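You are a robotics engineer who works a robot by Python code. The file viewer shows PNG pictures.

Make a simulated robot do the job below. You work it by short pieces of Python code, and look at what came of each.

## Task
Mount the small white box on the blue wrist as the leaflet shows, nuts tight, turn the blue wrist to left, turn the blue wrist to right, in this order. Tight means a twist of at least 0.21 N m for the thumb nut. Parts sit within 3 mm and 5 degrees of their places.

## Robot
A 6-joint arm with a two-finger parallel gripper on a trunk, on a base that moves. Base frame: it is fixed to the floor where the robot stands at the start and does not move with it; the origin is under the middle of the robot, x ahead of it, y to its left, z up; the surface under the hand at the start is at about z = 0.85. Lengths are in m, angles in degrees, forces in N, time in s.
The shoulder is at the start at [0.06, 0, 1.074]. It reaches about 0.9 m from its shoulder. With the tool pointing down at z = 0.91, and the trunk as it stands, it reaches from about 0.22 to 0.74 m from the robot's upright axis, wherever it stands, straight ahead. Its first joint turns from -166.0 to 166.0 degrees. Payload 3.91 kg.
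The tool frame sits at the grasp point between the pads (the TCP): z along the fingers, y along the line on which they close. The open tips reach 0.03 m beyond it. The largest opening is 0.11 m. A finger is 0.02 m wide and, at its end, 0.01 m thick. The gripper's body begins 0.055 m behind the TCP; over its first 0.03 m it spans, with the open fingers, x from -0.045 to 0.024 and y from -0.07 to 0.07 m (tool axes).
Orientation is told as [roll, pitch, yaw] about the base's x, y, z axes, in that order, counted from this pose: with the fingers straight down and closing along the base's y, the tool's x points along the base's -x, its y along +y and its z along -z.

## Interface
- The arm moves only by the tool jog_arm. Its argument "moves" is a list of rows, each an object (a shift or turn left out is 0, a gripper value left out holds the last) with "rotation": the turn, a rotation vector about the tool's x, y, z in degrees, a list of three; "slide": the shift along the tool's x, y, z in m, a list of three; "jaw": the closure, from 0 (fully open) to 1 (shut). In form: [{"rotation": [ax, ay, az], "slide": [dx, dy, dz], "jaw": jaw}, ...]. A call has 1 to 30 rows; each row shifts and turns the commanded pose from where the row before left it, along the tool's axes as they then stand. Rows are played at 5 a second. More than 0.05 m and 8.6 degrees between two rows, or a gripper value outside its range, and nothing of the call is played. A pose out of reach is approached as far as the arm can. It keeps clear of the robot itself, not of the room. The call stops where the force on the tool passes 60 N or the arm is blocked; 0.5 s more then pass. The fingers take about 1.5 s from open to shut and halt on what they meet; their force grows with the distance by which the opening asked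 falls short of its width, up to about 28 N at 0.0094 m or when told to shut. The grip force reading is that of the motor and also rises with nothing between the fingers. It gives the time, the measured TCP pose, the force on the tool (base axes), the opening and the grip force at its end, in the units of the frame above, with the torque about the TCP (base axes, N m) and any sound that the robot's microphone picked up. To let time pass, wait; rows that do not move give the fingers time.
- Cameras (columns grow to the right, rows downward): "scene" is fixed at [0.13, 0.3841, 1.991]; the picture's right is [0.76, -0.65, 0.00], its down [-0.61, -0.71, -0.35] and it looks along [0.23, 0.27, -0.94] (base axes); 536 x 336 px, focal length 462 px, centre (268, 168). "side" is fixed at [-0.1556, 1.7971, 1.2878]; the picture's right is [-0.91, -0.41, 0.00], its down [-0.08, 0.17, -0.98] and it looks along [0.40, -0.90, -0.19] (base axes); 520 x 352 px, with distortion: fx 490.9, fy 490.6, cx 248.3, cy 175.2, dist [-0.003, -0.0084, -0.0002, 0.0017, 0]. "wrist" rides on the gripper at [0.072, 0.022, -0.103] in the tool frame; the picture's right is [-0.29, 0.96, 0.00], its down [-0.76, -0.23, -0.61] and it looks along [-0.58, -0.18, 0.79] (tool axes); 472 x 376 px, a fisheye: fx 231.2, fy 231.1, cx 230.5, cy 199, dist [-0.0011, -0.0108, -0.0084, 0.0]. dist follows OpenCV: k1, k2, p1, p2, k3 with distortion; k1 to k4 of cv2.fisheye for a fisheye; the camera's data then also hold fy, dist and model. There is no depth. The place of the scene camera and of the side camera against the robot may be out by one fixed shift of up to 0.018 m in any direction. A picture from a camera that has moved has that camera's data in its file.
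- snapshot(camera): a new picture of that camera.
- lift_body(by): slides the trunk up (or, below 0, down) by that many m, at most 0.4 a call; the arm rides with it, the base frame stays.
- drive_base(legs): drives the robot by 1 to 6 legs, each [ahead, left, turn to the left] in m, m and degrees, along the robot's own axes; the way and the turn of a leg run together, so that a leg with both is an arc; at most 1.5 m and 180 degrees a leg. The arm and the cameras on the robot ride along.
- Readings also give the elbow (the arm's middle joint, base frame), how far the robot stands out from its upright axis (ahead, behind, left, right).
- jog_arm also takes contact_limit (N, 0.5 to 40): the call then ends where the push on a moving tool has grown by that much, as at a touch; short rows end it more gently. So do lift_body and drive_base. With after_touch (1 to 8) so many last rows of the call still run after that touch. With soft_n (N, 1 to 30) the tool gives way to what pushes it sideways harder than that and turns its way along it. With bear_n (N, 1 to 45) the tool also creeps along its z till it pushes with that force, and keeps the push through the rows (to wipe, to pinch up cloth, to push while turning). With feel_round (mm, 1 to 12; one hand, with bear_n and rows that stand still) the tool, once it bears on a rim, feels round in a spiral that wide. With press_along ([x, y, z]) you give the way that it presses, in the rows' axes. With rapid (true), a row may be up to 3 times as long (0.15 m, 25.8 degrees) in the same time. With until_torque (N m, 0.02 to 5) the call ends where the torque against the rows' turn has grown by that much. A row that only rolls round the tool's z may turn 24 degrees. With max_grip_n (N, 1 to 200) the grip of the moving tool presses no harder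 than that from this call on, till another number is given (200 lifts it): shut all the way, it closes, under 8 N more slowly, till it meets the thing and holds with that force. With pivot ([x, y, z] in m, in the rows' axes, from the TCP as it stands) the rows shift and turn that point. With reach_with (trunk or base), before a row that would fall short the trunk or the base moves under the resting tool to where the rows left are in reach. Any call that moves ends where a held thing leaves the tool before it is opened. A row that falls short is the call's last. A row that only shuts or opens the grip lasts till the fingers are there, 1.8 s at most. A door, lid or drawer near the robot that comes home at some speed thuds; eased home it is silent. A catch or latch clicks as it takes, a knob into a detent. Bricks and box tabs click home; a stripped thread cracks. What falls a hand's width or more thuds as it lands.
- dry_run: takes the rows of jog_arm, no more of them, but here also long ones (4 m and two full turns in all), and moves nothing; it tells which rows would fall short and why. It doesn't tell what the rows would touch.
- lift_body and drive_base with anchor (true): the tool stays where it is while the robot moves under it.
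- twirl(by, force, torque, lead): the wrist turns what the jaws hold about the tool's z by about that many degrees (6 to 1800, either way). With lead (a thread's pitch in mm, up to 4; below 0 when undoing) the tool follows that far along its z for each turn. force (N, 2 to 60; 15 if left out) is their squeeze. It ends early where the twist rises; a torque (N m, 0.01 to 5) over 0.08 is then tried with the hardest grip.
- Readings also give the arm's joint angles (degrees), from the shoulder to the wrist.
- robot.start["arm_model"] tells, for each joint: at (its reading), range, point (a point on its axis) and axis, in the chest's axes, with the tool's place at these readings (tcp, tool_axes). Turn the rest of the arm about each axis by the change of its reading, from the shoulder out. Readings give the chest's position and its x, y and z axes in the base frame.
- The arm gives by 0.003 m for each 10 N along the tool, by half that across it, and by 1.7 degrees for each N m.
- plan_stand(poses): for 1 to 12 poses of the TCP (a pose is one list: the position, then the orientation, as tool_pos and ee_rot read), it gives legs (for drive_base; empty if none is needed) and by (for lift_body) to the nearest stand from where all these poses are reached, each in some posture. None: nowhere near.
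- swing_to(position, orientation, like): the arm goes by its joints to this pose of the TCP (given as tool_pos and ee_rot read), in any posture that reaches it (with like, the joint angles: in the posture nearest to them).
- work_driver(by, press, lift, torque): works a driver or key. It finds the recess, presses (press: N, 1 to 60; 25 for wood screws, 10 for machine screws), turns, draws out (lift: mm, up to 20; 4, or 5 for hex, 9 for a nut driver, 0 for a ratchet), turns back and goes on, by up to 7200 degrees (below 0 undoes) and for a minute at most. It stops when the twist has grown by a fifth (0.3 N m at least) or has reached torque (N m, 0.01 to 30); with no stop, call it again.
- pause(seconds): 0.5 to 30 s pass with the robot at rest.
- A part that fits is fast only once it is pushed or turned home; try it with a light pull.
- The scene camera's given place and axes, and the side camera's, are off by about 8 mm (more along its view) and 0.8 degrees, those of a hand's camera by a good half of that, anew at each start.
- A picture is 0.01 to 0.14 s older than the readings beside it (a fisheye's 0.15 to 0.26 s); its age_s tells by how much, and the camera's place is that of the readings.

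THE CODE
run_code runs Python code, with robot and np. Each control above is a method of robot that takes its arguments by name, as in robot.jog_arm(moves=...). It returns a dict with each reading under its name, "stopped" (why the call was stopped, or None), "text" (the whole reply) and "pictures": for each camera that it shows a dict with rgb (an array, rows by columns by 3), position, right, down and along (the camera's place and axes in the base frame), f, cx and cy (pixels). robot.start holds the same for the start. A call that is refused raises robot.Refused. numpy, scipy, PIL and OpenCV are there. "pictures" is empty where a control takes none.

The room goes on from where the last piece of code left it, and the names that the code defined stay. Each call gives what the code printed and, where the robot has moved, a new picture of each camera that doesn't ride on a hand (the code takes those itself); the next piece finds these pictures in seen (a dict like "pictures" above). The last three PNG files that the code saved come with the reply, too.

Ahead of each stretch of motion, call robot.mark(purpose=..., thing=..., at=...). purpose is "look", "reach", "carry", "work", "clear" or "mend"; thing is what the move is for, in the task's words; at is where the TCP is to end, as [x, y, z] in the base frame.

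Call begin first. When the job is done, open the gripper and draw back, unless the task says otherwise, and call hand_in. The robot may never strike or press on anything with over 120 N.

Request:
begin()

```text
The code runs in /workdir/runs/start0.
t: 0.0
tool_pos: [0.329, 0.2224, 1.2433]
ee_rot: [-0.1, 0.0, 0.0]
contact_force: [0.0, 0.2, 0.5]
ft_torque: [-0.02, 0.0, 0.02]
width: 0.11
grip_force: 0.0
joint angles: [-39.4, 6.6, 0.0, 76.7, 0.0, 96.7, 39.4]
elbow: [0.0693, 0.0086, 1.4377]
trunk travel left (down, up): [-0.514, 0.076]
robot x, y, heading: [0.0004, -0.0006, -0.2]
stands out: [0.384, 0.296, 0.296, 0.296]
chest position: [0.0005, 0.001, 1.0731]
chest axes: [[1.0, 0.0, -0.0002], [0.0, 1.0, -0.0008], [0.0002, 0.0008, 1.0]]
at 0 s; pictures: scene, side
```

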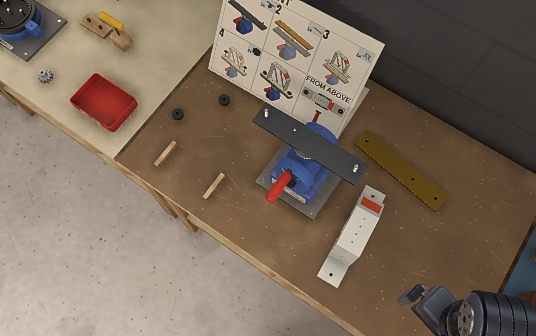

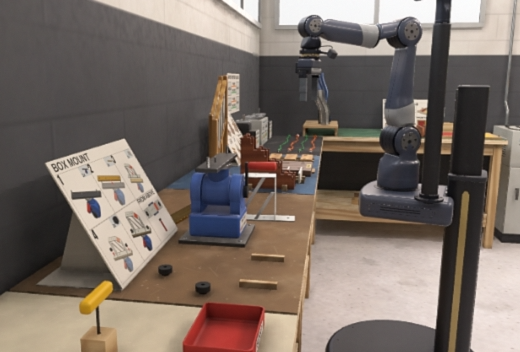

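```python
import cv2, os
from PIL import Image
print(robot.start.keys())
print(robot.start['text'])
print(robot.start['arm_model'])
P=robot.start['pictures']
for k,v in P.items():
    print(k,{a:b for a,b in v.items() if a!='rgb'})
def up(rgb,box,s,name):
    x0,y0,x1,y1=box
    im=Image.fromarray(rgb).crop(box).resize((int((x1-x0)*s),int((y1-y0)*s)),Image.LANCZOS); im.save(name)
up(P['scene']['rgb'],(190,0,400,150),6,'a.png')
up(P['side']['rgb'],(30,130,320,320),4,'b.png')
r=robot.snapshot(camera='wrist'); print(r['text']); w=r['pictures']['wrist']; print({a:b for a,b in w.items() if a!='rgb'})
up(w['rgb'],(0,0,472,376),2.5,'c.png')
```

```text
dict_keys(['stopped', 'text', 't', 'tool_pos', 'ee_rot', 'contact_force', 'ft_torque', 'width', 'grip_force', 'joint angles', 'elbow', 'trunk travel left (down, up)', 'robot x, y, heading', 'stands out', 'chest position', 'chest axes', 'pictures', 'arm_model'])
t: 0.0
tool_pos: [0.329, 0.2224, 1.2433]
ee_rot: [-0.1, 0.0, 0.0]
contact_force: [0.0, 0.2, 0.5]
ft_torque: [-0.02, 0.0, 0.02]
width: 0.11
grip_force: 0.0
joint angles: [-39.4, 6.6, 0.0, 76.7, 0.0, 96.7, 39.4]
elbow: [0.0693, 0.0086, 1.4377]
trunk travel left (down, up): [-0.514, 0.076]
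robot x, y, heading: [0.0004, -0.0006, -0.2]
stands out: [0.384, 0.296, 0.296, 0.296]
chest position: [0.0005, 0.001, 1.0731]
chest axes: [[1.0, 0.0, -0.0002], [0.0, 1.0, -0.0008], [0.0002, 0.0008, 1.0]]
{'at': [-39.43, 6.59, 0.0, 76.73, -0.01, 96.68, 39.42], 'range': [[-164.0, 164.0], [-84.0, 118.0], [0.0, 0.0], [2.0, 152.0], [-164.0, 164.0], [-115.0, 115.0], [-172.0, 172.0]], 'point': [[0.0599, -0.0008, -0.1655], [0.0598, -0.0009, 0.0002], [0.0695, 0.007, 0.1087], [0.069, 0.0064, 0.3652], [0.1542, 0.0765, 0.348], [0.3295, 0.2206, 0.3747], [0.3295, 0.2207, 0.3047]], 'axis': [[0.0002, 0.0008, -1.0], [-0.6352, 0.7724, 0.0005], [0.0, 0.0, 0.0], [-0.6352, 0.7724, 0.0005], [0.7671, 0.6308, 0.117], [-0.6352, 0.7724, 0.0004], [0.0002, 0.0008, -1.0]], 'slides': [False, False, False, False, False, False, False], 'tcp': [0.3295, 0.2208, 0.1697], 'tool_axes': [[-1.0, -0.0002, -0.0002], [-0.0002, 1.0, 0.0008], [0.0002, 0.0008, -1.0]]}
scene {'position': array([0.13  , 0.3841, 1.991 ]), 'right': array([ 0.757 , -0.6534,  0.    ]), 'down': array([-0.6116, -0.7085, -0.352 ]), 'along': array([ 0.23  ,  0.2665, -0.936 ]), 'f': 461.6, 'cx': 268.0, 'cy': 168.0, 'age_s': 0.021}
wrist {'position': array([0.2578, 0.2449, 1.3449]), 'right': array([2.888e-01, 9.574e-01, 5.000e-04]), 'down': array([ 0.7604, -0.2297,  0.6076]), 'along': array([ 0.5818, -0.1751, -0.7942]), 'f': 231.2, 'cx': 230.5, 'cy': 199.0, 'fy': 231.1, 'dist': array([-0.0011, -0.0108, -0.0084,  0.    ]), 'model': 'fisheye', 'age_s': 0.217}
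side {'position': array([-0.1556,  1.7971,  1.2878]), 'right': array([-0.9125, -0.4091,  0.    ]), 'down': array([-0.0763,  0.1702, -0.9825]), 'along': array([ 0.4019, -0.8965, -0.1865]), 'f': 490.9, 'cx': 248.3, 'cy': 175.2, 'fy': 490.6, 'dist': array([-0.003 , -0.0084, -0.0002,  0.0017,  0.    ]), 'model': 'radial', 'age_s': 0.035}
taken
{'position': array([0.2578, 0.2449, 1.3449]), 'right': array([2.888e-01, 9.574e-01, 5.000e-04]), 'down': array([ 0.7604, -0.2297,  0.6076]), 'along': array([ 0.5818, -0.1751, -0.7942]), 'f': 231.2, 'cx': 230.5, 'cy': 199.0, 'fy': 231.1, 'dist': array([-0.0011, -0.0108, -0.0084,  0.    ]), 'model': 'fisheye', 'age_s': 0.217}
at 0 s; pictures: a.png, b.png, c.png
```

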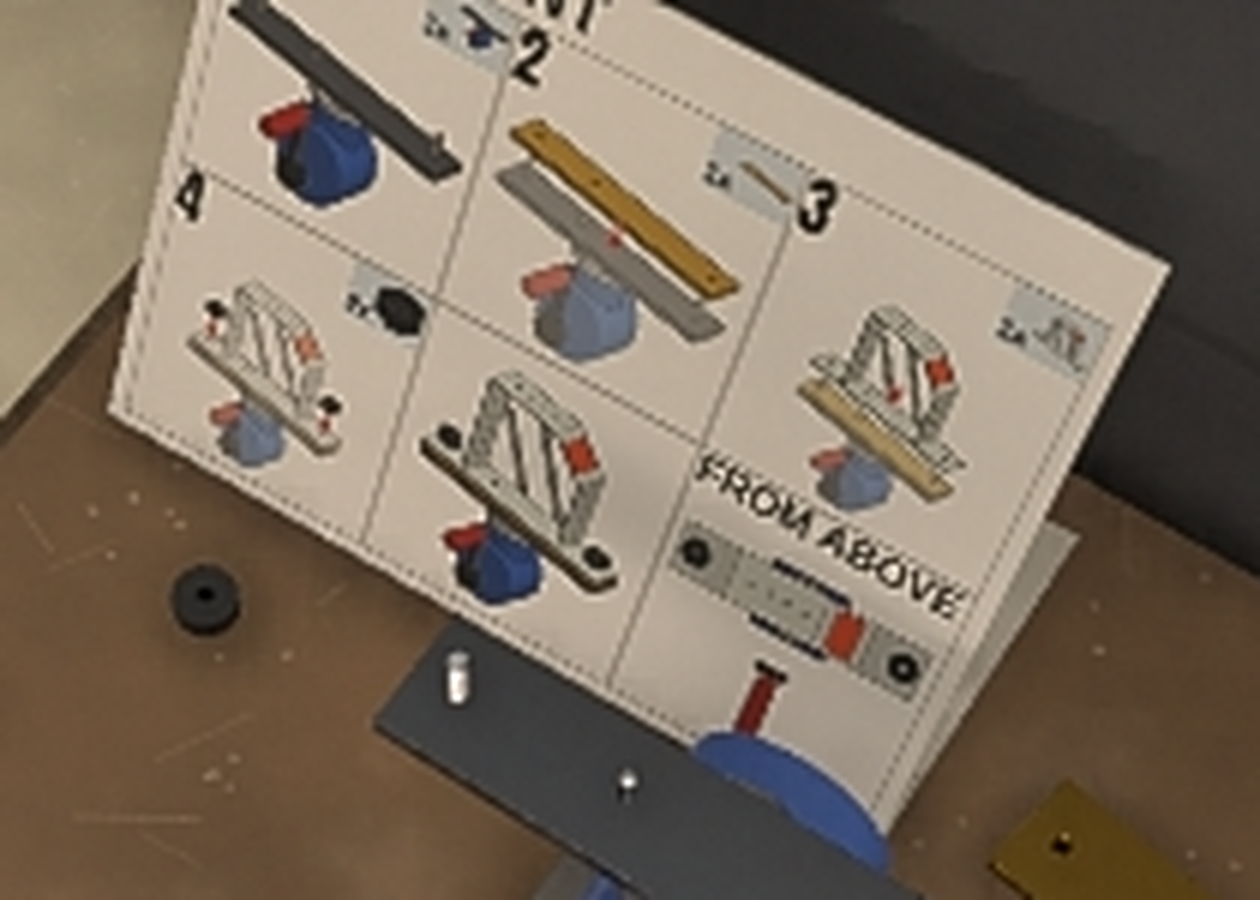

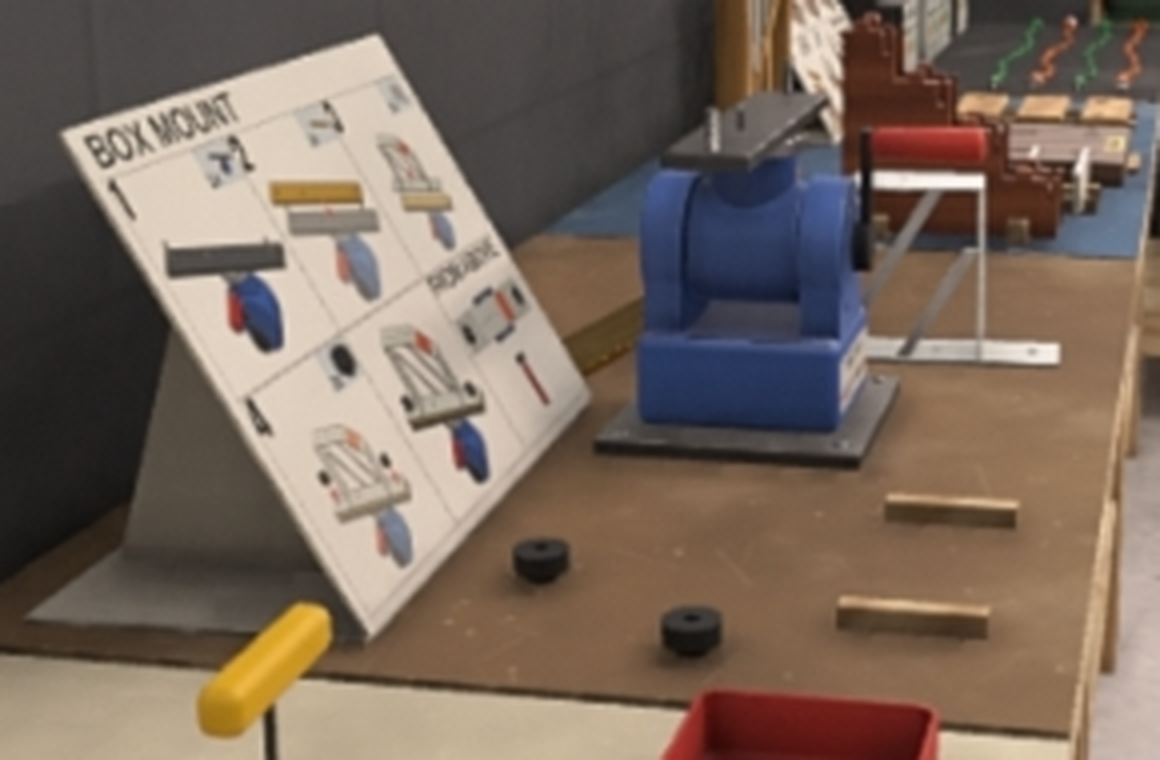

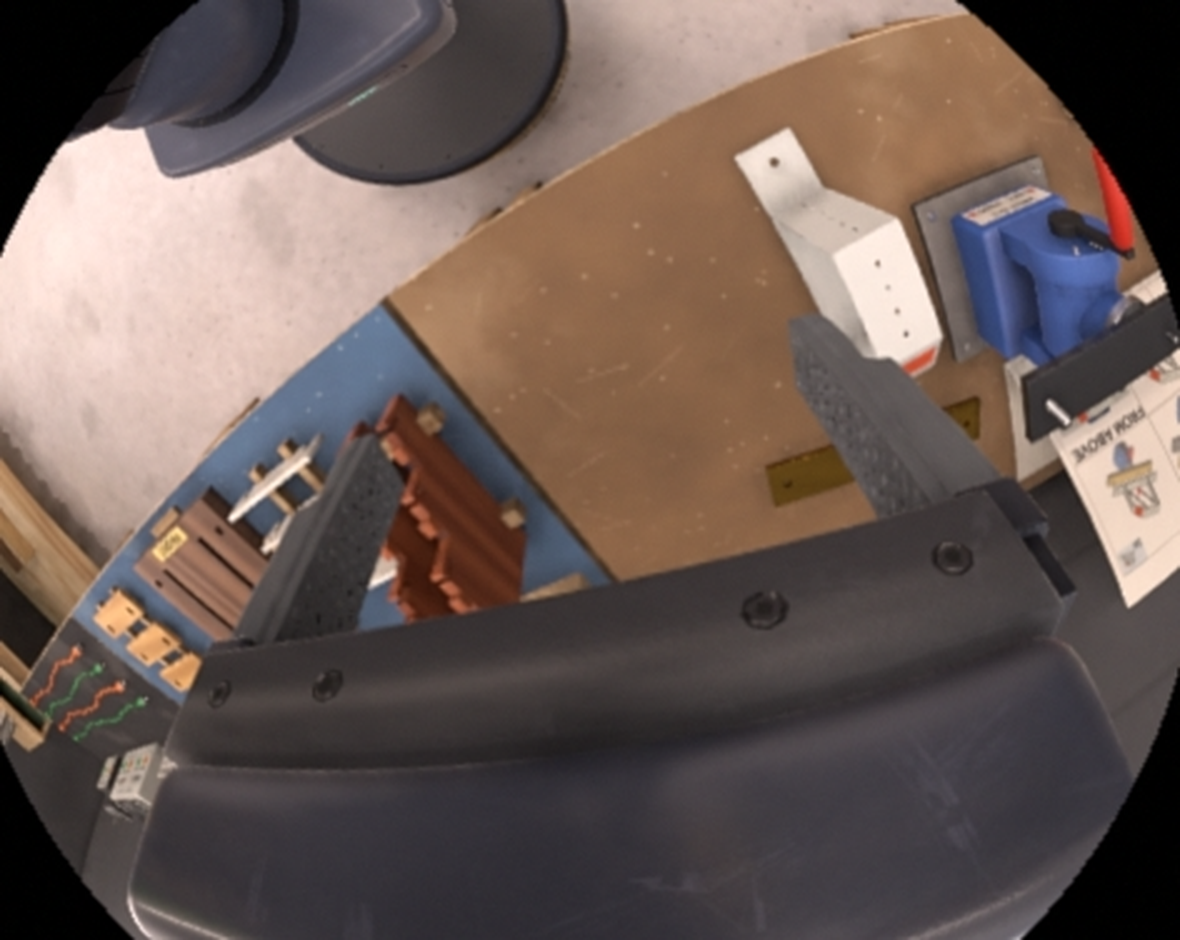

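```python
up(P['scene']['rgb'],(235,95,460,300),5,'a.png')
up(P['scene']['rgb'],(140,80,260,210),7,'b.png')
up(P['side']['rgb'],(160,140,310,260),8,'c.png')
```

```text
at 0 s; pictures: a.png, b.png, c.png
```

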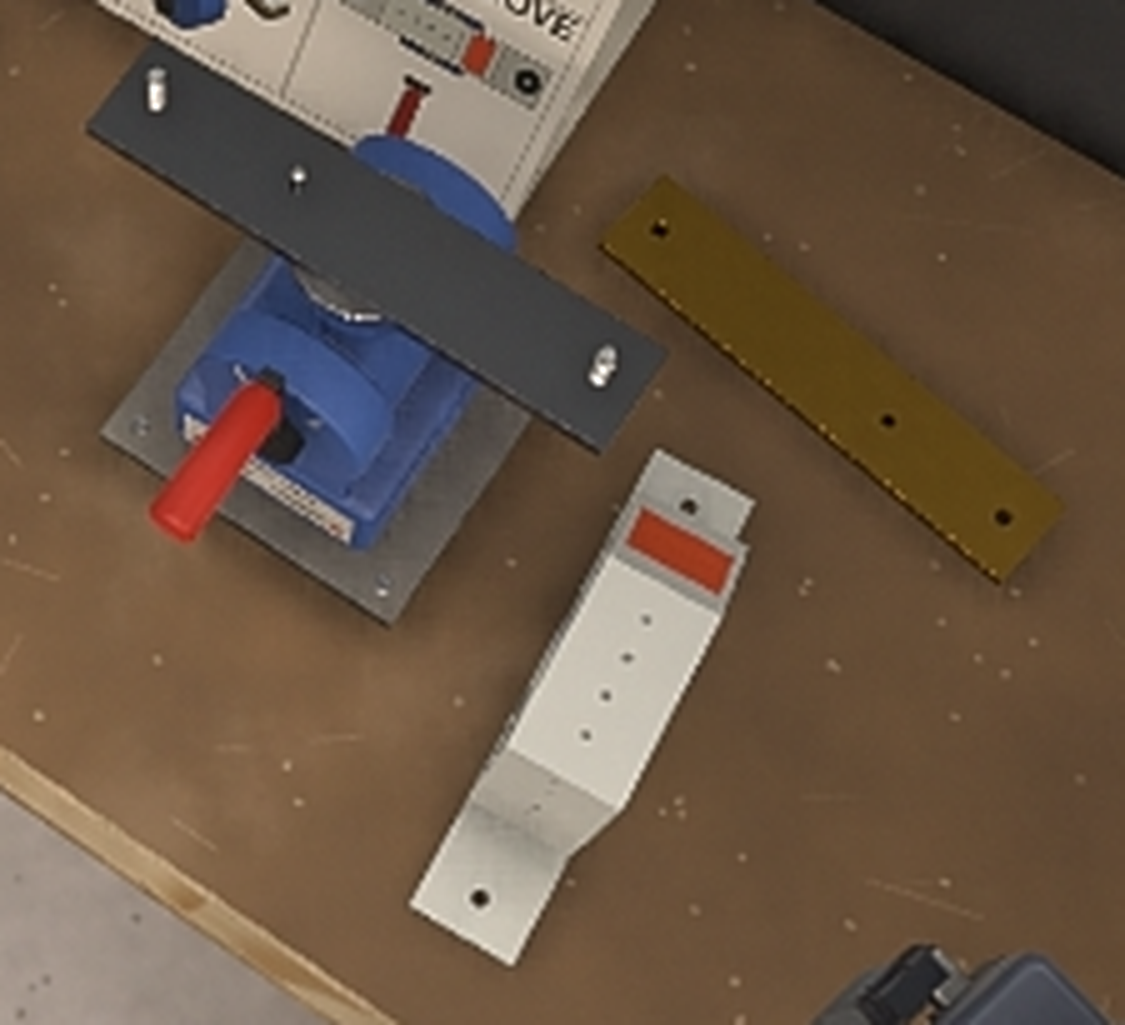

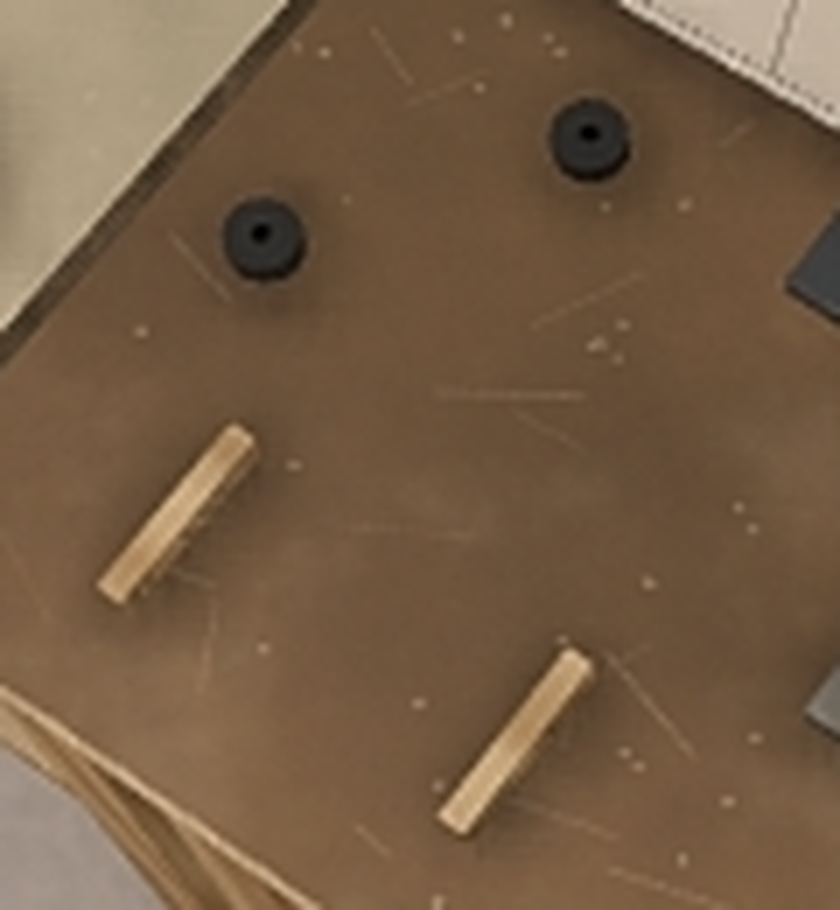

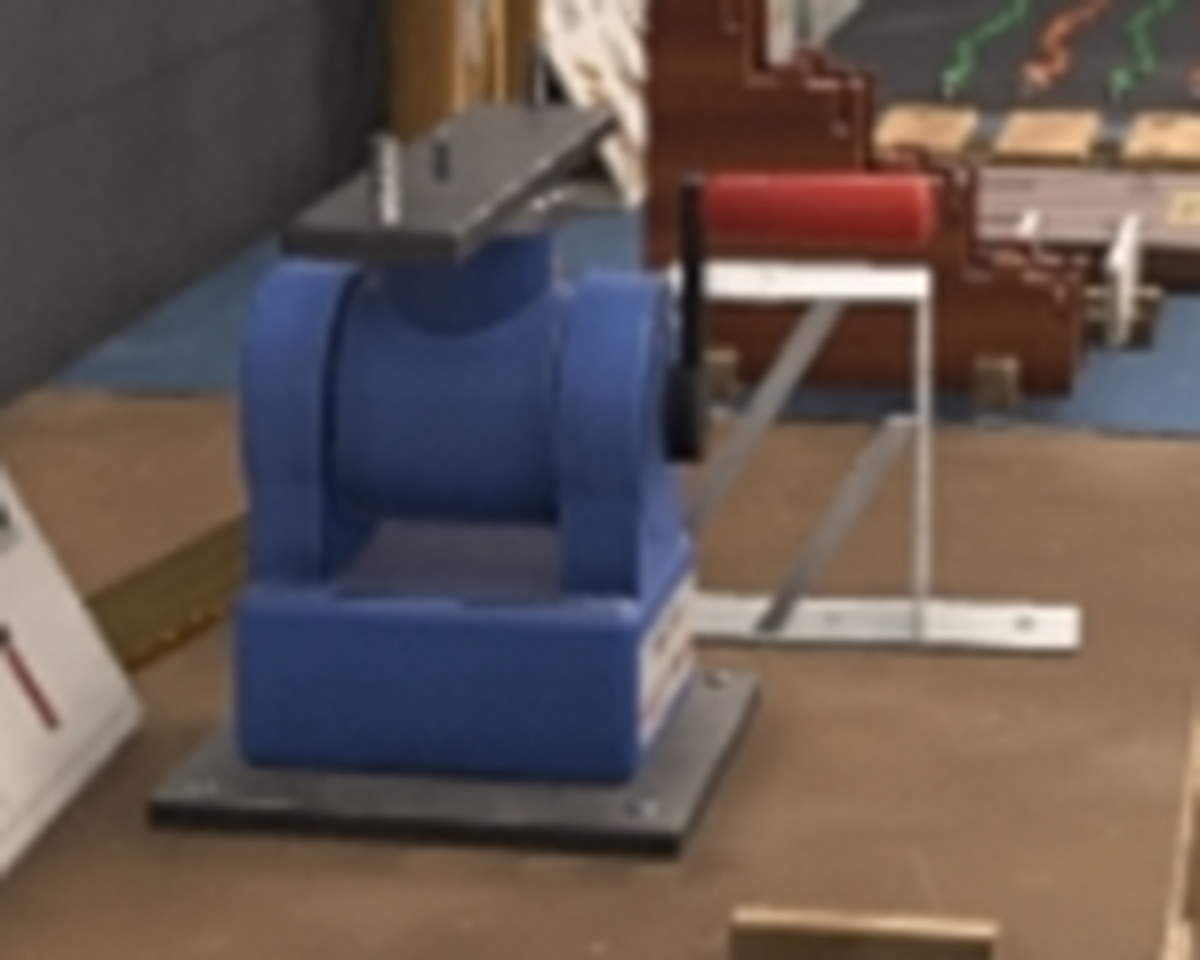

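```python
from scipy.spatial.transform import Rotation as Rot
def ray(c,u,v):
    f=c['f']; fy=c.get('fy',f)
    K=np.array([[f,0,c['cx']],[0,fy,c['cy']],[0,0,1.]])
    p=np.array([[[u,v]]],float)
    m=c.get('model')
    if m=='fisheye':
        xd=(u-c['cx'])/f; yd=(v-c['cy'])/fy; td=np.hypot(xd,yd); k=c['dist']; t=td
        for _ in range(30):
            g=t*(1+k[0]*t**2+k[1]*t**4+k[2]*t**6+k[3]*t**8)-td
            dg=1+3*k[0]*t**2+5*k[1]*t**4+7*k[2]*t**6+9*k[3]*t**8
            t-=g/dg
        s=np.sin(t)/max(td,1e-9); d=np.array([xd*s,yd*s,np.cos(t)])
    elif m=='radial':
        q=cv2.undistortPoints(p,K,np.array(c['dist']))[0,0]; d=np.array([q[0],q[1],1])
    else: d=np.array([(u-c['cx'])/f,(v-c['cy'])/fy,1])
    d=d[0]*np.array(c['right'])+d[1]*np.array(c['down'])+d[2]*np.array(c['along'])
    return np.array(c['position']),d/np.linalg.norm(d)
def proj(c,X):
    X=np.atleast_2d(np.array(X,float))-np.array(c['position'])
    x=X@np.array(c['right']);y=X@np.array(c['down']);z=X@np.array(c['along'])
    f=c['f']; fy=c.get('fy',f); m=c.get('model')
    if m=='fisheye':
        r=np.hypot(x,y); t=np.arctan2(r,z);k=c['dist']
        td=t*(1+k[0]*t**2+k[1]*t**4+k[2]*t**6+k[3]*t**8); s=td/np.maximum(r,1e-12); a=x*s;b=y*s
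    else:
        a=x/z;b=y/z
        if m=='radial':
            k1,k2,p1,p2,k3=c['dist']; r2=a*a+b*b; s=1+k1*r2+k2*r2**2+k3*r2**3
            a,b=a*s+2*p1*a*b+p2*(r2+2*a*a), b*s+p1*(r2+2*b*b)+2*p2*a*b
    return np.stack([f*a+c['cx'],fy*b+c['cy']],1)
def onz(c,u,v,z):
    o,d=ray(c,u,v); return o+d*(z-o[2])/d[2]
def tri(*obs):
    A=np.zeros((3,3));b=np.zeros(3);R=[]
    for c,u,v in obs:
        o,d=ray(c,u,v); M=np.eye(3)-np.outer(d,d);A+=M;b+=M@o;R.append((o,M))
    X=np.linalg.solve(A,b)
    return X,[round(float(np.linalg.norm(M@(X-o))),4) for o,M in R]
np.set_printoptions(precision=4,suppress=True,linewidth=150)
S0=P['scene'];D0=P['side'];W0=w
def sa(x,y): return (235+x/5-.5,95+y/5-.5)
def sb(x,y): return (140+x/7-.5,80+y/7-.5)
def dc(x,y): return (160+x/8-.5,140+y/8-.5)
def db(x,y): return (30+x/4-.5,130+y/4-.5)
def wc(x,y): return (x/2.5-.5,y/2.5-.5)
print('plate corner near-left',tri((S0,*sa(88,125)),(D0,*dc(460,235))))
print('plate corner far-left',tri((S0,*sa(155,38)),(D0,*dc(283,228))))
print('plate corner near-right',tri((S0,*sa(598,450)),(D0,*dc(615,108)),(W0,*wc(1027,377))))
print('plate corner far-right',tri((S0,*sa(667,352)),(D0,*dc(475,103)),(W0,*wc(1031,440))))
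print('stud L top',tri((S0,*sa(157,75)),(D0,*dc(387,137))))
print('stud R top',tri((S0,*sa(605,355)),(D0,*dc(538,48)),(W0,*wc(1068,420))))
print('pin top',tri((S0,*sa(299,174)),(D0,*dc(441,143))))
print('handle end',tri((S0,*sa(172,525)),(D0,*dc(932,208))))
print('handle root',tri((S0,*sa(265,395)),(D0,*dc(705,205))))
print('base corner near-left',tri((S0,*sa(101,432)),(D0,*dc(680,835)),(W0,*wc(1040,156))))
print('base corner near-right',tri((S0,*sa(390,625)),(D0,*dc(758,675)),(W0,*wc(916,205))))
print('box near hole',tri((S0,*sa(480,898)),(D0,*dc(1025,624)),(W0,*wc(774,162))))
print('box corner',tri((S0,*sa(411,905)),(D0,*dc(1080,645)),(W0,*wc(788,128))))
print('box top corner',tri((S0,*sa(507,750)),(D0,*dc(928,297)),(W0,*wc(898,218))))
print('box top corner2',tri((S0,*sa(622,808)),(D0,*dc(928,268)),(W0,*wc(834,254))))
print('nut1',tri((S0,*sb(590,133)),(D0,*db(541,546))))
print('nut2',tri((S0,*sb(261,233)),(D0,*db(692,617))))
print('strip hole R',tri((S0,*sa(1003,517)),(W0,*wc(788,485))))
print('strip hole L',tri((S0,*sa(660,230)),(W0,*wc(966,421))))
for n,p in dict(h1=(660,230),h2=(888,420),h3=(1003,517),c1=(600,243),c2=(665,175),c3=(1066,507),c4=(1000,582),bh1=(480,898),bh2=(689,506),b1=(411,905),b2=(513,965),b3=(756,500),b4=(659,450)).items():
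    print(n,onz(S0,*sa(*p),0.853))
```

```text
plate corner near-left (array([0.3995, 0.7511, 1.0802]), [0.0023, 0.0023])
plate corner far-left (array([0.4515, 0.7655, 1.0802]), [0.0005, 0.0005])
plate corner near-right (array([0.4609, 0.4977, 1.0749]), [0.0062, 0.008, 0.0135])
plate corner far-right (array([0.5138, 0.5102, 1.0753]), [0.006, 0.0075, 0.0127])
stud L top (array([0.43  , 0.7396, 1.1068]), [0.0016, 0.0016])
stud R top (array([0.4828, 0.5221, 1.0997]), [0.0065, 0.0064, 0.0117])
pin top (array([0.4492, 0.6688, 1.0939]), [0.0019, 0.0019])
handle end (array([0.3083, 0.5908, 1.0702]), [0.0038, 0.0038])
handle root (array([0.3793, 0.61  , 1.0684]), [0.0007, 0.0007])
base corner near-left (array([0.3464, 0.6941, 0.8745]), [0.0094, 0.0039, 0.0132])
base corner near-right (array([0.3908, 0.5237, 0.8762]), [0.0077, 0.0059, 0.0134])
box near hole (array([0.3346, 0.3962, 0.8709]), [0.0081, 0.0037, 0.0115])
box corner (array([0.3068, 0.4148, 0.8709]), [0.0089, 0.0026, 0.0111])
box top corner (array([0.3622, 0.4336, 1.0041]), [0.0065, 0.0042, 0.0103])
box top corner2 (array([0.381 , 0.3835, 1.005 ]), [0.0073, 0.0048, 0.0117])
nut1 (array([0.4403, 0.9283, 0.8857]), [0.0022, 0.0022])
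nut2 (array([0.3174, 0.9772, 0.8846]), [0.0029, 0.0029])
strip hole R (array([0.6909, 0.3676, 0.8276]), [0.0036, 0.0036])
strip hole L (array([0.6592, 0.601 , 0.8402]), [0.0094, 0.0094])
h1 [0.6623 0.5946 0.853 ]
h2 [0.6754 0.44   0.853 ]
h3 [0.6812 0.3652 0.853 ]
c1 [0.6324 0.6103 0.853 ]
c2 [0.6875 0.616  0.853 ]
c3 [0.7098 0.3476 0.853 ]
c4 [0.6542 0.3429 0.853 ]
bh1 [0.3448 0.4011 0.853 ]
bh2 [0.5632 0.4749 0.853 ]
b1 [0.3172 0.4205 0.853 ]
b2 [0.335  0.3678 0.853 ]
b3 [0.5917 0.4546 0.853 ]
b4 [0.5731 0.5065 0.853 ]
at 0 s; pictures: none, as the robot has not moved
```

```python
for p in [(115,160),(235,247),(352,335),(213,45),(535,170),(472,285),(400,96)]:
    print(p,onz(S0,*p,0.865))
for p in [(385,298),(540,185),(700,95),(970,14),(620,580)]:
    print('w',p,onz(W0,*wc(*p),0.85))
print('leg foot',onz(S0,193,230,0.015),onz(S0,172,216,0.015))
print('leaflet', tri((S0,208.5,68),(D0,*db(368,640))), tri((S0,384.5,44),(D0,*db(378,33))))
up(S0['rgb'],(0,60,400,336),3,'a.png')
up(D0['rgb'],(260,100,520,352),4,'b.png')
up(W0['rgb'],(350,40,472,200),7,'c.png')
poses=[[0.67,0.48,0.88,0,0,-85],[0.455,0.63,1.15,0,0,103],[0.45,0.44,0.99,0,0,18],[0.455,0.63,1.26,0,0,-77],[0.44,0.93,0.88,0,0,0],[0.32,0.98,0.88,0,0,0],[0.43,0.74,1.13,0,0,103],[0.48,0.52,1.13,0,0,-77],[0.34,0.6,1.07,0,0,13],[0.35,0.55,1.02,0,0,13]]
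print(robot.plan_stand(poses=poses))
```

```text
(115, 160) [0.1175 0.9839 0.865 ]
(235, 247) [0.2105 0.6011 0.865 ]
(352, 335) [0.2851 0.269  0.865 ]
(213, 45) [0.5348 1.0969 0.865 ]
(535, 170) [0.9289 0.2466 0.865 ]
(472, 285) [0.5798 0.1624 0.865 ]
(400, 96) [0.8225 0.6271 0.865 ]
w (385, 298) [0.3498 0.0347 0.85  ]
w (540, 185) [0.3005 0.2001 0.85  ]
w (700, 95) [0.2582 0.3477 0.85  ]
w (970, 14) [0.1849 0.6461 0.85  ]
w (620, 580) [0.7549 0.1494 0.85  ]
leg foot [0.18   0.9418 0.015 ] [0.1482 1.0519 0.015 ]
leaflet (array([0.473 , 1.04  , 0.8693]), [0.0028, 0.0028]) (array([0.7278, 0.6823, 1.1331]), [0.0009, 0.0009])
{'stopped': None, 'text': 'legs: None\nby: None', 'legs': None, 'by': None, 'pictures': {}}
at 0 s; pictures: scene, side, a.png, b.png, c.png
```

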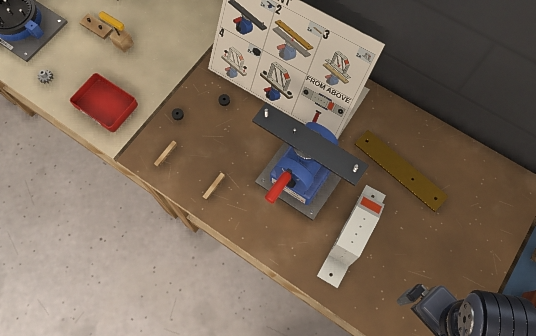

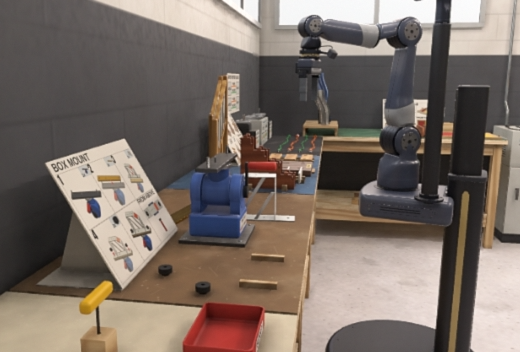

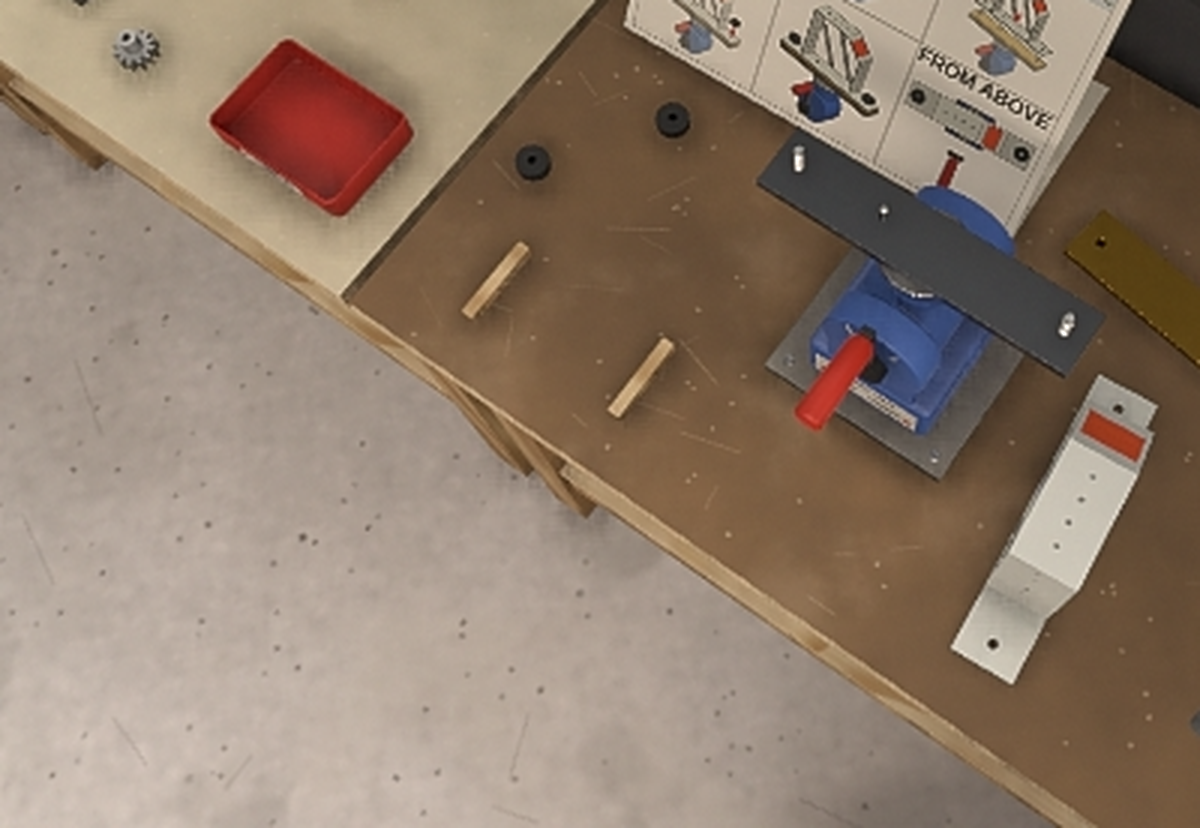

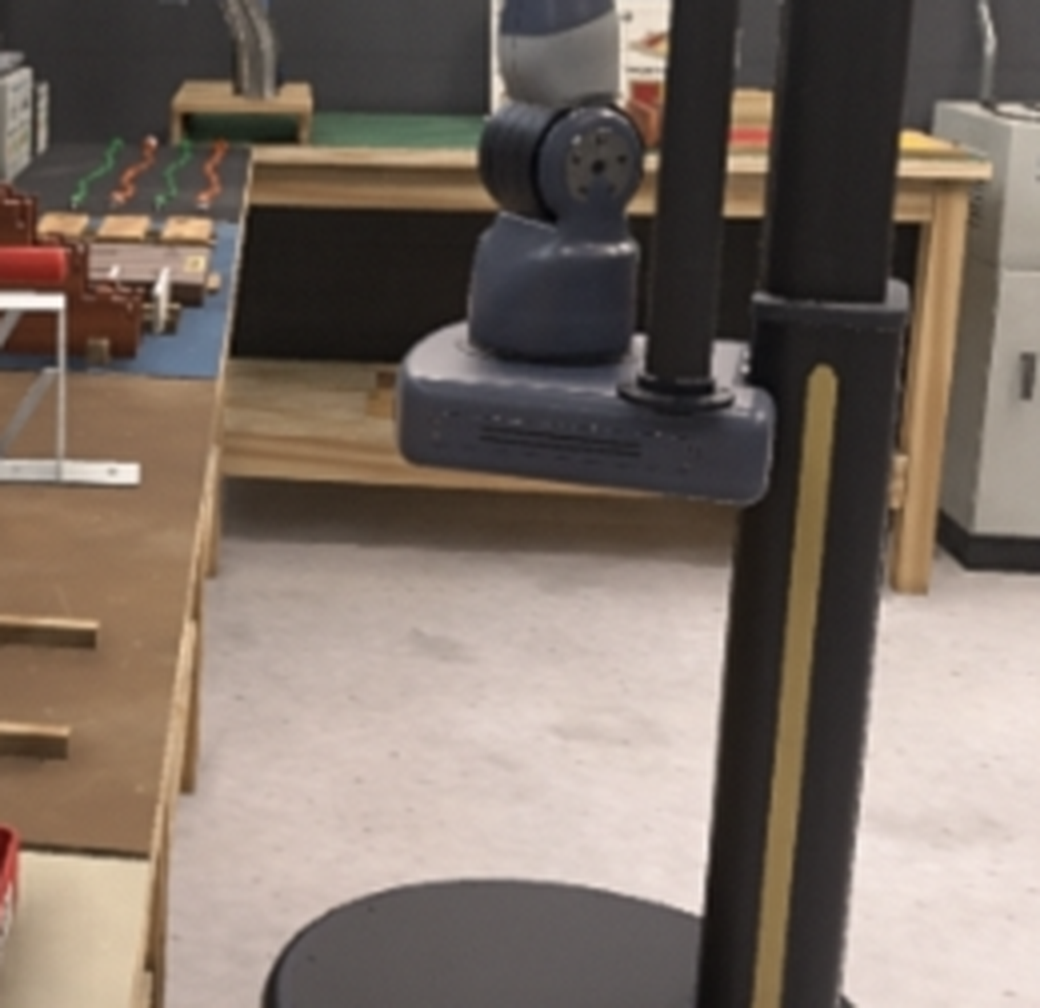

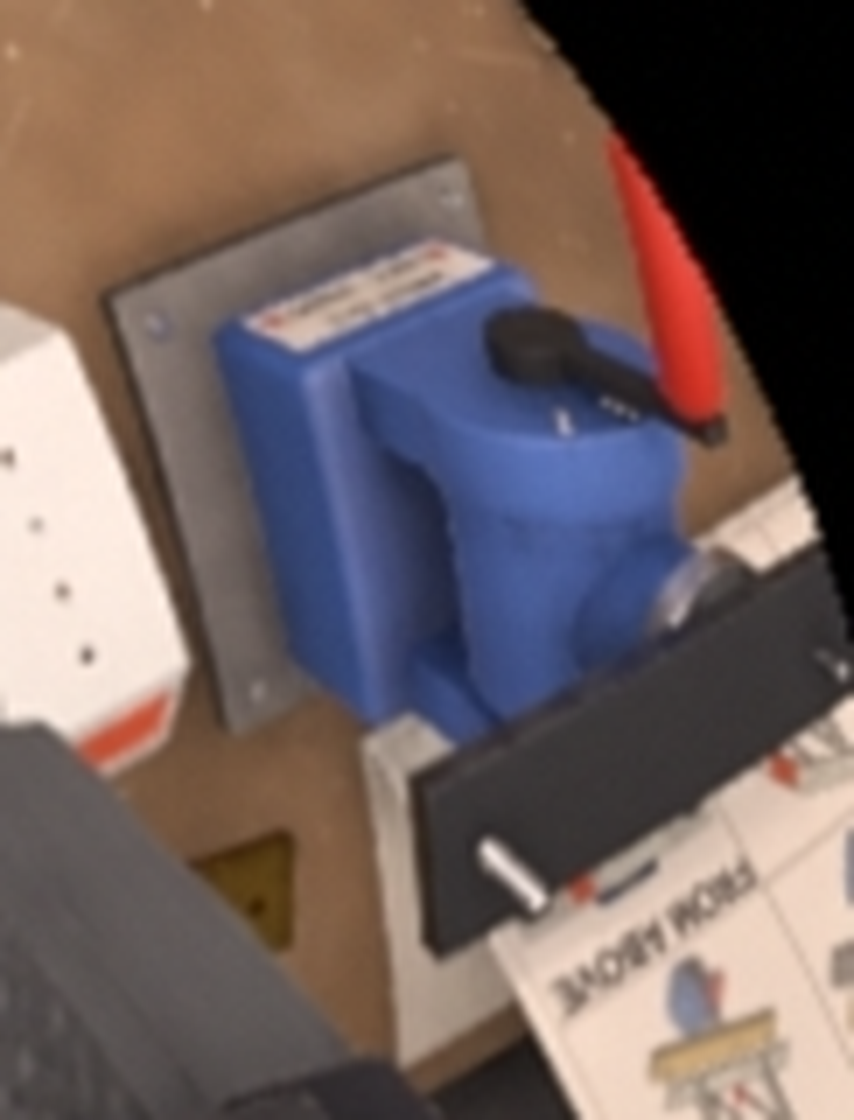

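```python
print(onz(W0,*wc(788,485),0.853),onz(W0,*wc(966,421),0.853),onz(W0,*wc(774,162),0.853))
poses=[[0.66,0.47,0.882,0,0,95],[0.45,0.62,1.13,0,0,-77],[0.44,0.43,0.99,0,0,18],[0.45,0.62,1.24,0,0,-77],[0.43,0.92,0.885,0,0,0],[0.31,0.97,0.885,0,0,0],[0.43,0.73,1.11,0,0,0],[0.48,0.51,1.11,0,0,0],[0.33,0.59,1.05,0,0,13]]
print(robot.plan_stand(poses=poses)['text'])
print(robot.plan_stand(poses=poses[:4])['text'])
print(robot.plan_stand(poses=poses[:1])['text'])
print(robot.plan_stand(poses=poses[1:])['text'])
```

```text
[0.6669 0.3639 0.853 ] [0.6394 0.5945 0.853 ] [0.3268 0.3955 0.853 ]
legs: None
by: None
legs: [[0.0, 0.3, 0.0]]
by: 0.0
legs: [[0.0, 0.3, 0.0]]
by: 0.0
legs: [[-0.075, 0.6, 0.0]]
by: 0.0
at 0 s; pictures: scene, side
```

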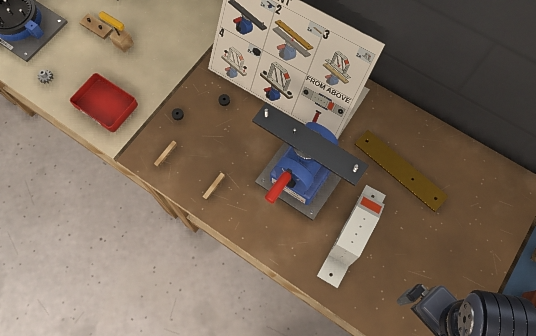

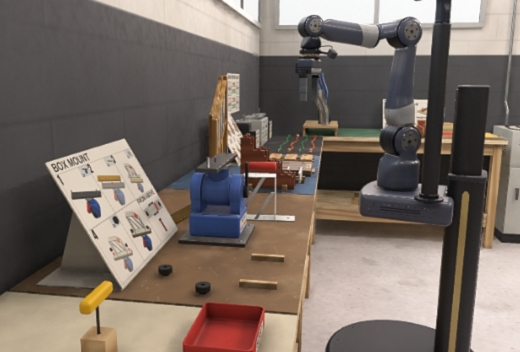

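```python
import pickle
R0=np.diag([-1.,1,-1])
def Rof(e): return Rot.from_euler('xyz',e,degrees=True).as_matrix()@R0
def eul(R): return Rot.from_matrix(R@R0.T).as_euler('xyz',degrees=True)
last=dict(robot.start)
views={'start':dict(W0,tcp=np.array(last['tool_pos']),rot=np.array(last['ee_rot']))}
def note(r,full=False):
    global last
    last=r
    if full: print(r['text'])
    else:
        print('\n'.join(l for l in r['text'].split('\n') if not l.startswith(('chest axes','stands out','trunk travel'))))
    return r
def snap(name,s=2.5,fn=None):
    w=robot.snapshot(camera='wrist')['pictures']['wrist']
    views[name]=dict(w,tcp=np.array(last['tool_pos']),rot=np.array(last['ee_rot']),q=np.array(last['joint angles']),width=last['width'],chest=np.array(last['chest position']),chax=np.array(last['chest axes']))
    up(w['rgb'],(0,0,472,376),s,fn or 'w.png')
    pickle.dump(views,open('views.pkl','wb'))
    return views[name]
robot.mark(purpose='reach',thing='yellow strip of the leaflet',at=[0.293,0.662,1.243])
note(robot.drive_base(legs=[[-0.036,0.44,0]]),True)
import time; time.sleep(0.4)
v=snap('stand')
print({a:b for a,b in v.items() if a!='rgb'})
```

```text
t: 2.8
tool_pos: [0.2934, 0.6711, 1.2437]
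ee_rot: [-0.1, 0.0, 0.0]
contact_force: [-0.3, -0.1, 0.3]
ft_torque: [-0.02, 0.03, 0.0]
width: 0.11
grip_force: 0.1
joint angles: [-39.4, 6.6, 0.0, 76.7, 0.0, 96.8, 39.4]
elbow: [0.0352, 0.4593, 1.4388]
trunk travel left (down, up): [-0.514, 0.076]
robot x, y, heading: [-0.0333, 0.4482, 0.1]
stands out: [0.384, 0.296, 0.296, 0.296]
chest position: [-0.037, 0.4502, 1.0745]
chest axes: [[1.0, 0.0008, -0.0001], [-0.0008, 1.0, -0.0004], [0.0001, 0.0004, 1.0]]
{'position': array([0.2206, 0.6942, 1.346 ]), 'right': array([ 0.2908,  0.9568, -0.0018]), 'down': array([ 0.7592, -0.2296,  0.609 ]), 'along': array([ 0.5823, -0.1786, -0.7932]), 'f': 231.2, 'cx': 230.5, 'cy': 199.0, 'fy': 231.1, 'dist': array([-0.0011, -0.0108, -0.0084,  0.    ]), 'model': 'fisheye', 'age_s': 0.219, 'tcp': array([0.2934, 0.6711, 1.2437]), 'rot': array([-0.1,  0. ,  0. ]), 'q': array([-39.4,   6.6,   0. ,  76.7,   0. ,  96.8,  39.4]), 'width': 0.11, 'chest': array([-0.037 ,  0.4502,  1.0745]), 'chax': array([[ 1.    ,  0.0008, -0.0001],
       [-0.0008,  1.    , -0.0004],
       [ 0.0001,  0.0004,  1.    ]])}
at 3 s; pictures: scene, side, w.png
```

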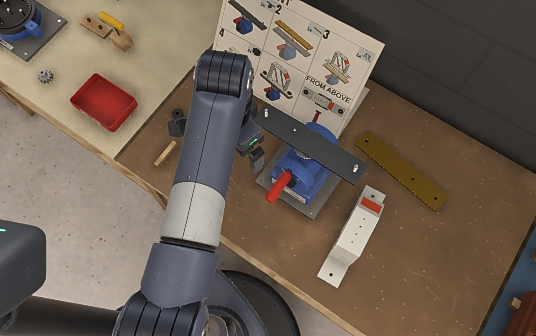

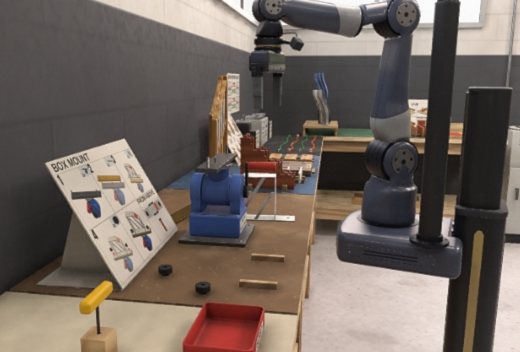

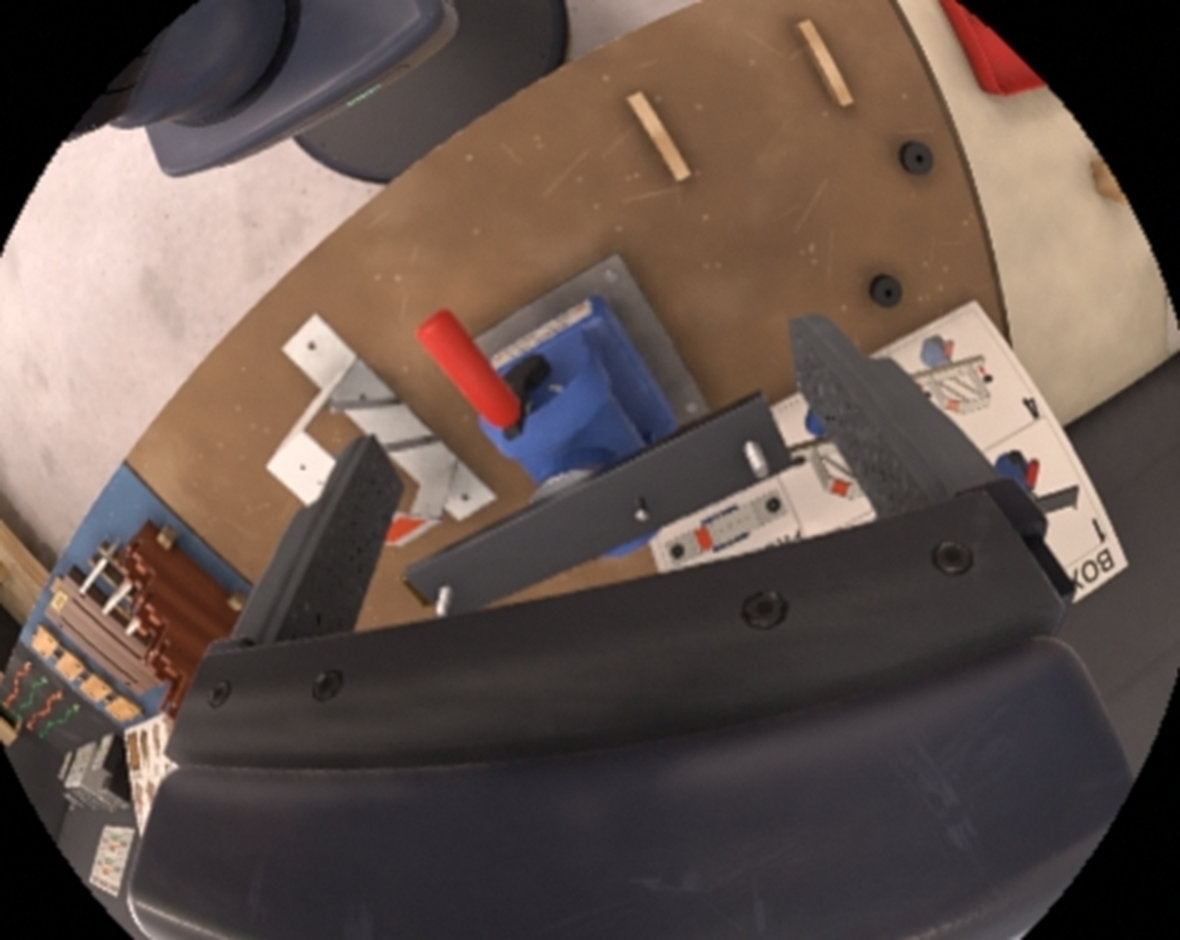

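```python
W1=views['stand']
def rect(c,O,U,V,nu,nv,res,interp=cv2.INTER_CUBIC):
    a,b=np.meshgrid((np.arange(nu)-(nu-1)/2)*res,(np.arange(nv)-(nv-1)/2)*res)
    X=np.array(O)+a.reshape(-1,1)*np.array(U)+b.reshape(-1,1)*np.array(V)
    p=proj(c,X).reshape(nv,nu,2).astype(np.float32)
    return cv2.remap(c['rgb'],p[...,0],p[...,1],interp)
print('box hole',tri((W0,*wc(774,162)),(W1,*wc(312,346))))
print('box corner',tri((W0,*wc(788,128)),(W1,*wc(316,314))))
print('box top corner',tri((W0,*wc(898,218)),(W1,*wc(301,430))))
print('box top corner2',tri((W0,*wc(834,254)),(W1,*wc(267,467))))
print('stud R top',tri((W0,*wc(1068,420)),(W1,*wc(442,612))))
print('stud R base',tri((W0,*wc(1049,403)),(W1,*wc(447,590))))
print('plate NR',tri((W0,*wc(1027,379)),(W1,*wc(404,577))))
print('base NL',tri((W0,*wc(1040,156)),(W1,*wc(617,254))))
t=np.array([-0.237,0.9715,0]);n=np.array([0.9715,0.237,0])
O=np.array([0.385,0.607,0.9])
ims=[rect(c,O,-t,[0,0,-1],900,400,0.0002) for c in (W0,W1,S0,D0)]
Image.fromarray(np.vstack([np.hstack(ims[:2]),np.hstack(ims[2:])])).save('a.png')
up(W1['rgb'],(100,95,330,260),5,'b.png')
```

```text
box hole (array([0.3266, 0.3939, 0.8586]), [0.0005, 0.0005])
box corner (array([0.299 , 0.4132, 0.8573]), [0.0006, 0.0006])
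box top corner (array([0.3547, 0.4328, 0.9946]), [0.0002, 0.0002])
box top corner2 (array([0.3737, 0.3821, 0.9942]), [0.0005, 0.0005])
stud R top (array([0.4745, 0.5202, 1.0911]), [0.0003, 0.0003])
stud R base (array([0.4749, 0.5196, 1.0688]), [0.0004, 0.0004])
plate NR (array([0.4534, 0.4948, 1.0681]), [0.0019, 0.0019])
base NL (array([0.3358, 0.6919, 0.8688]), [0.001, 0.001])
at 3 s; pictures: a.png, b.png
```

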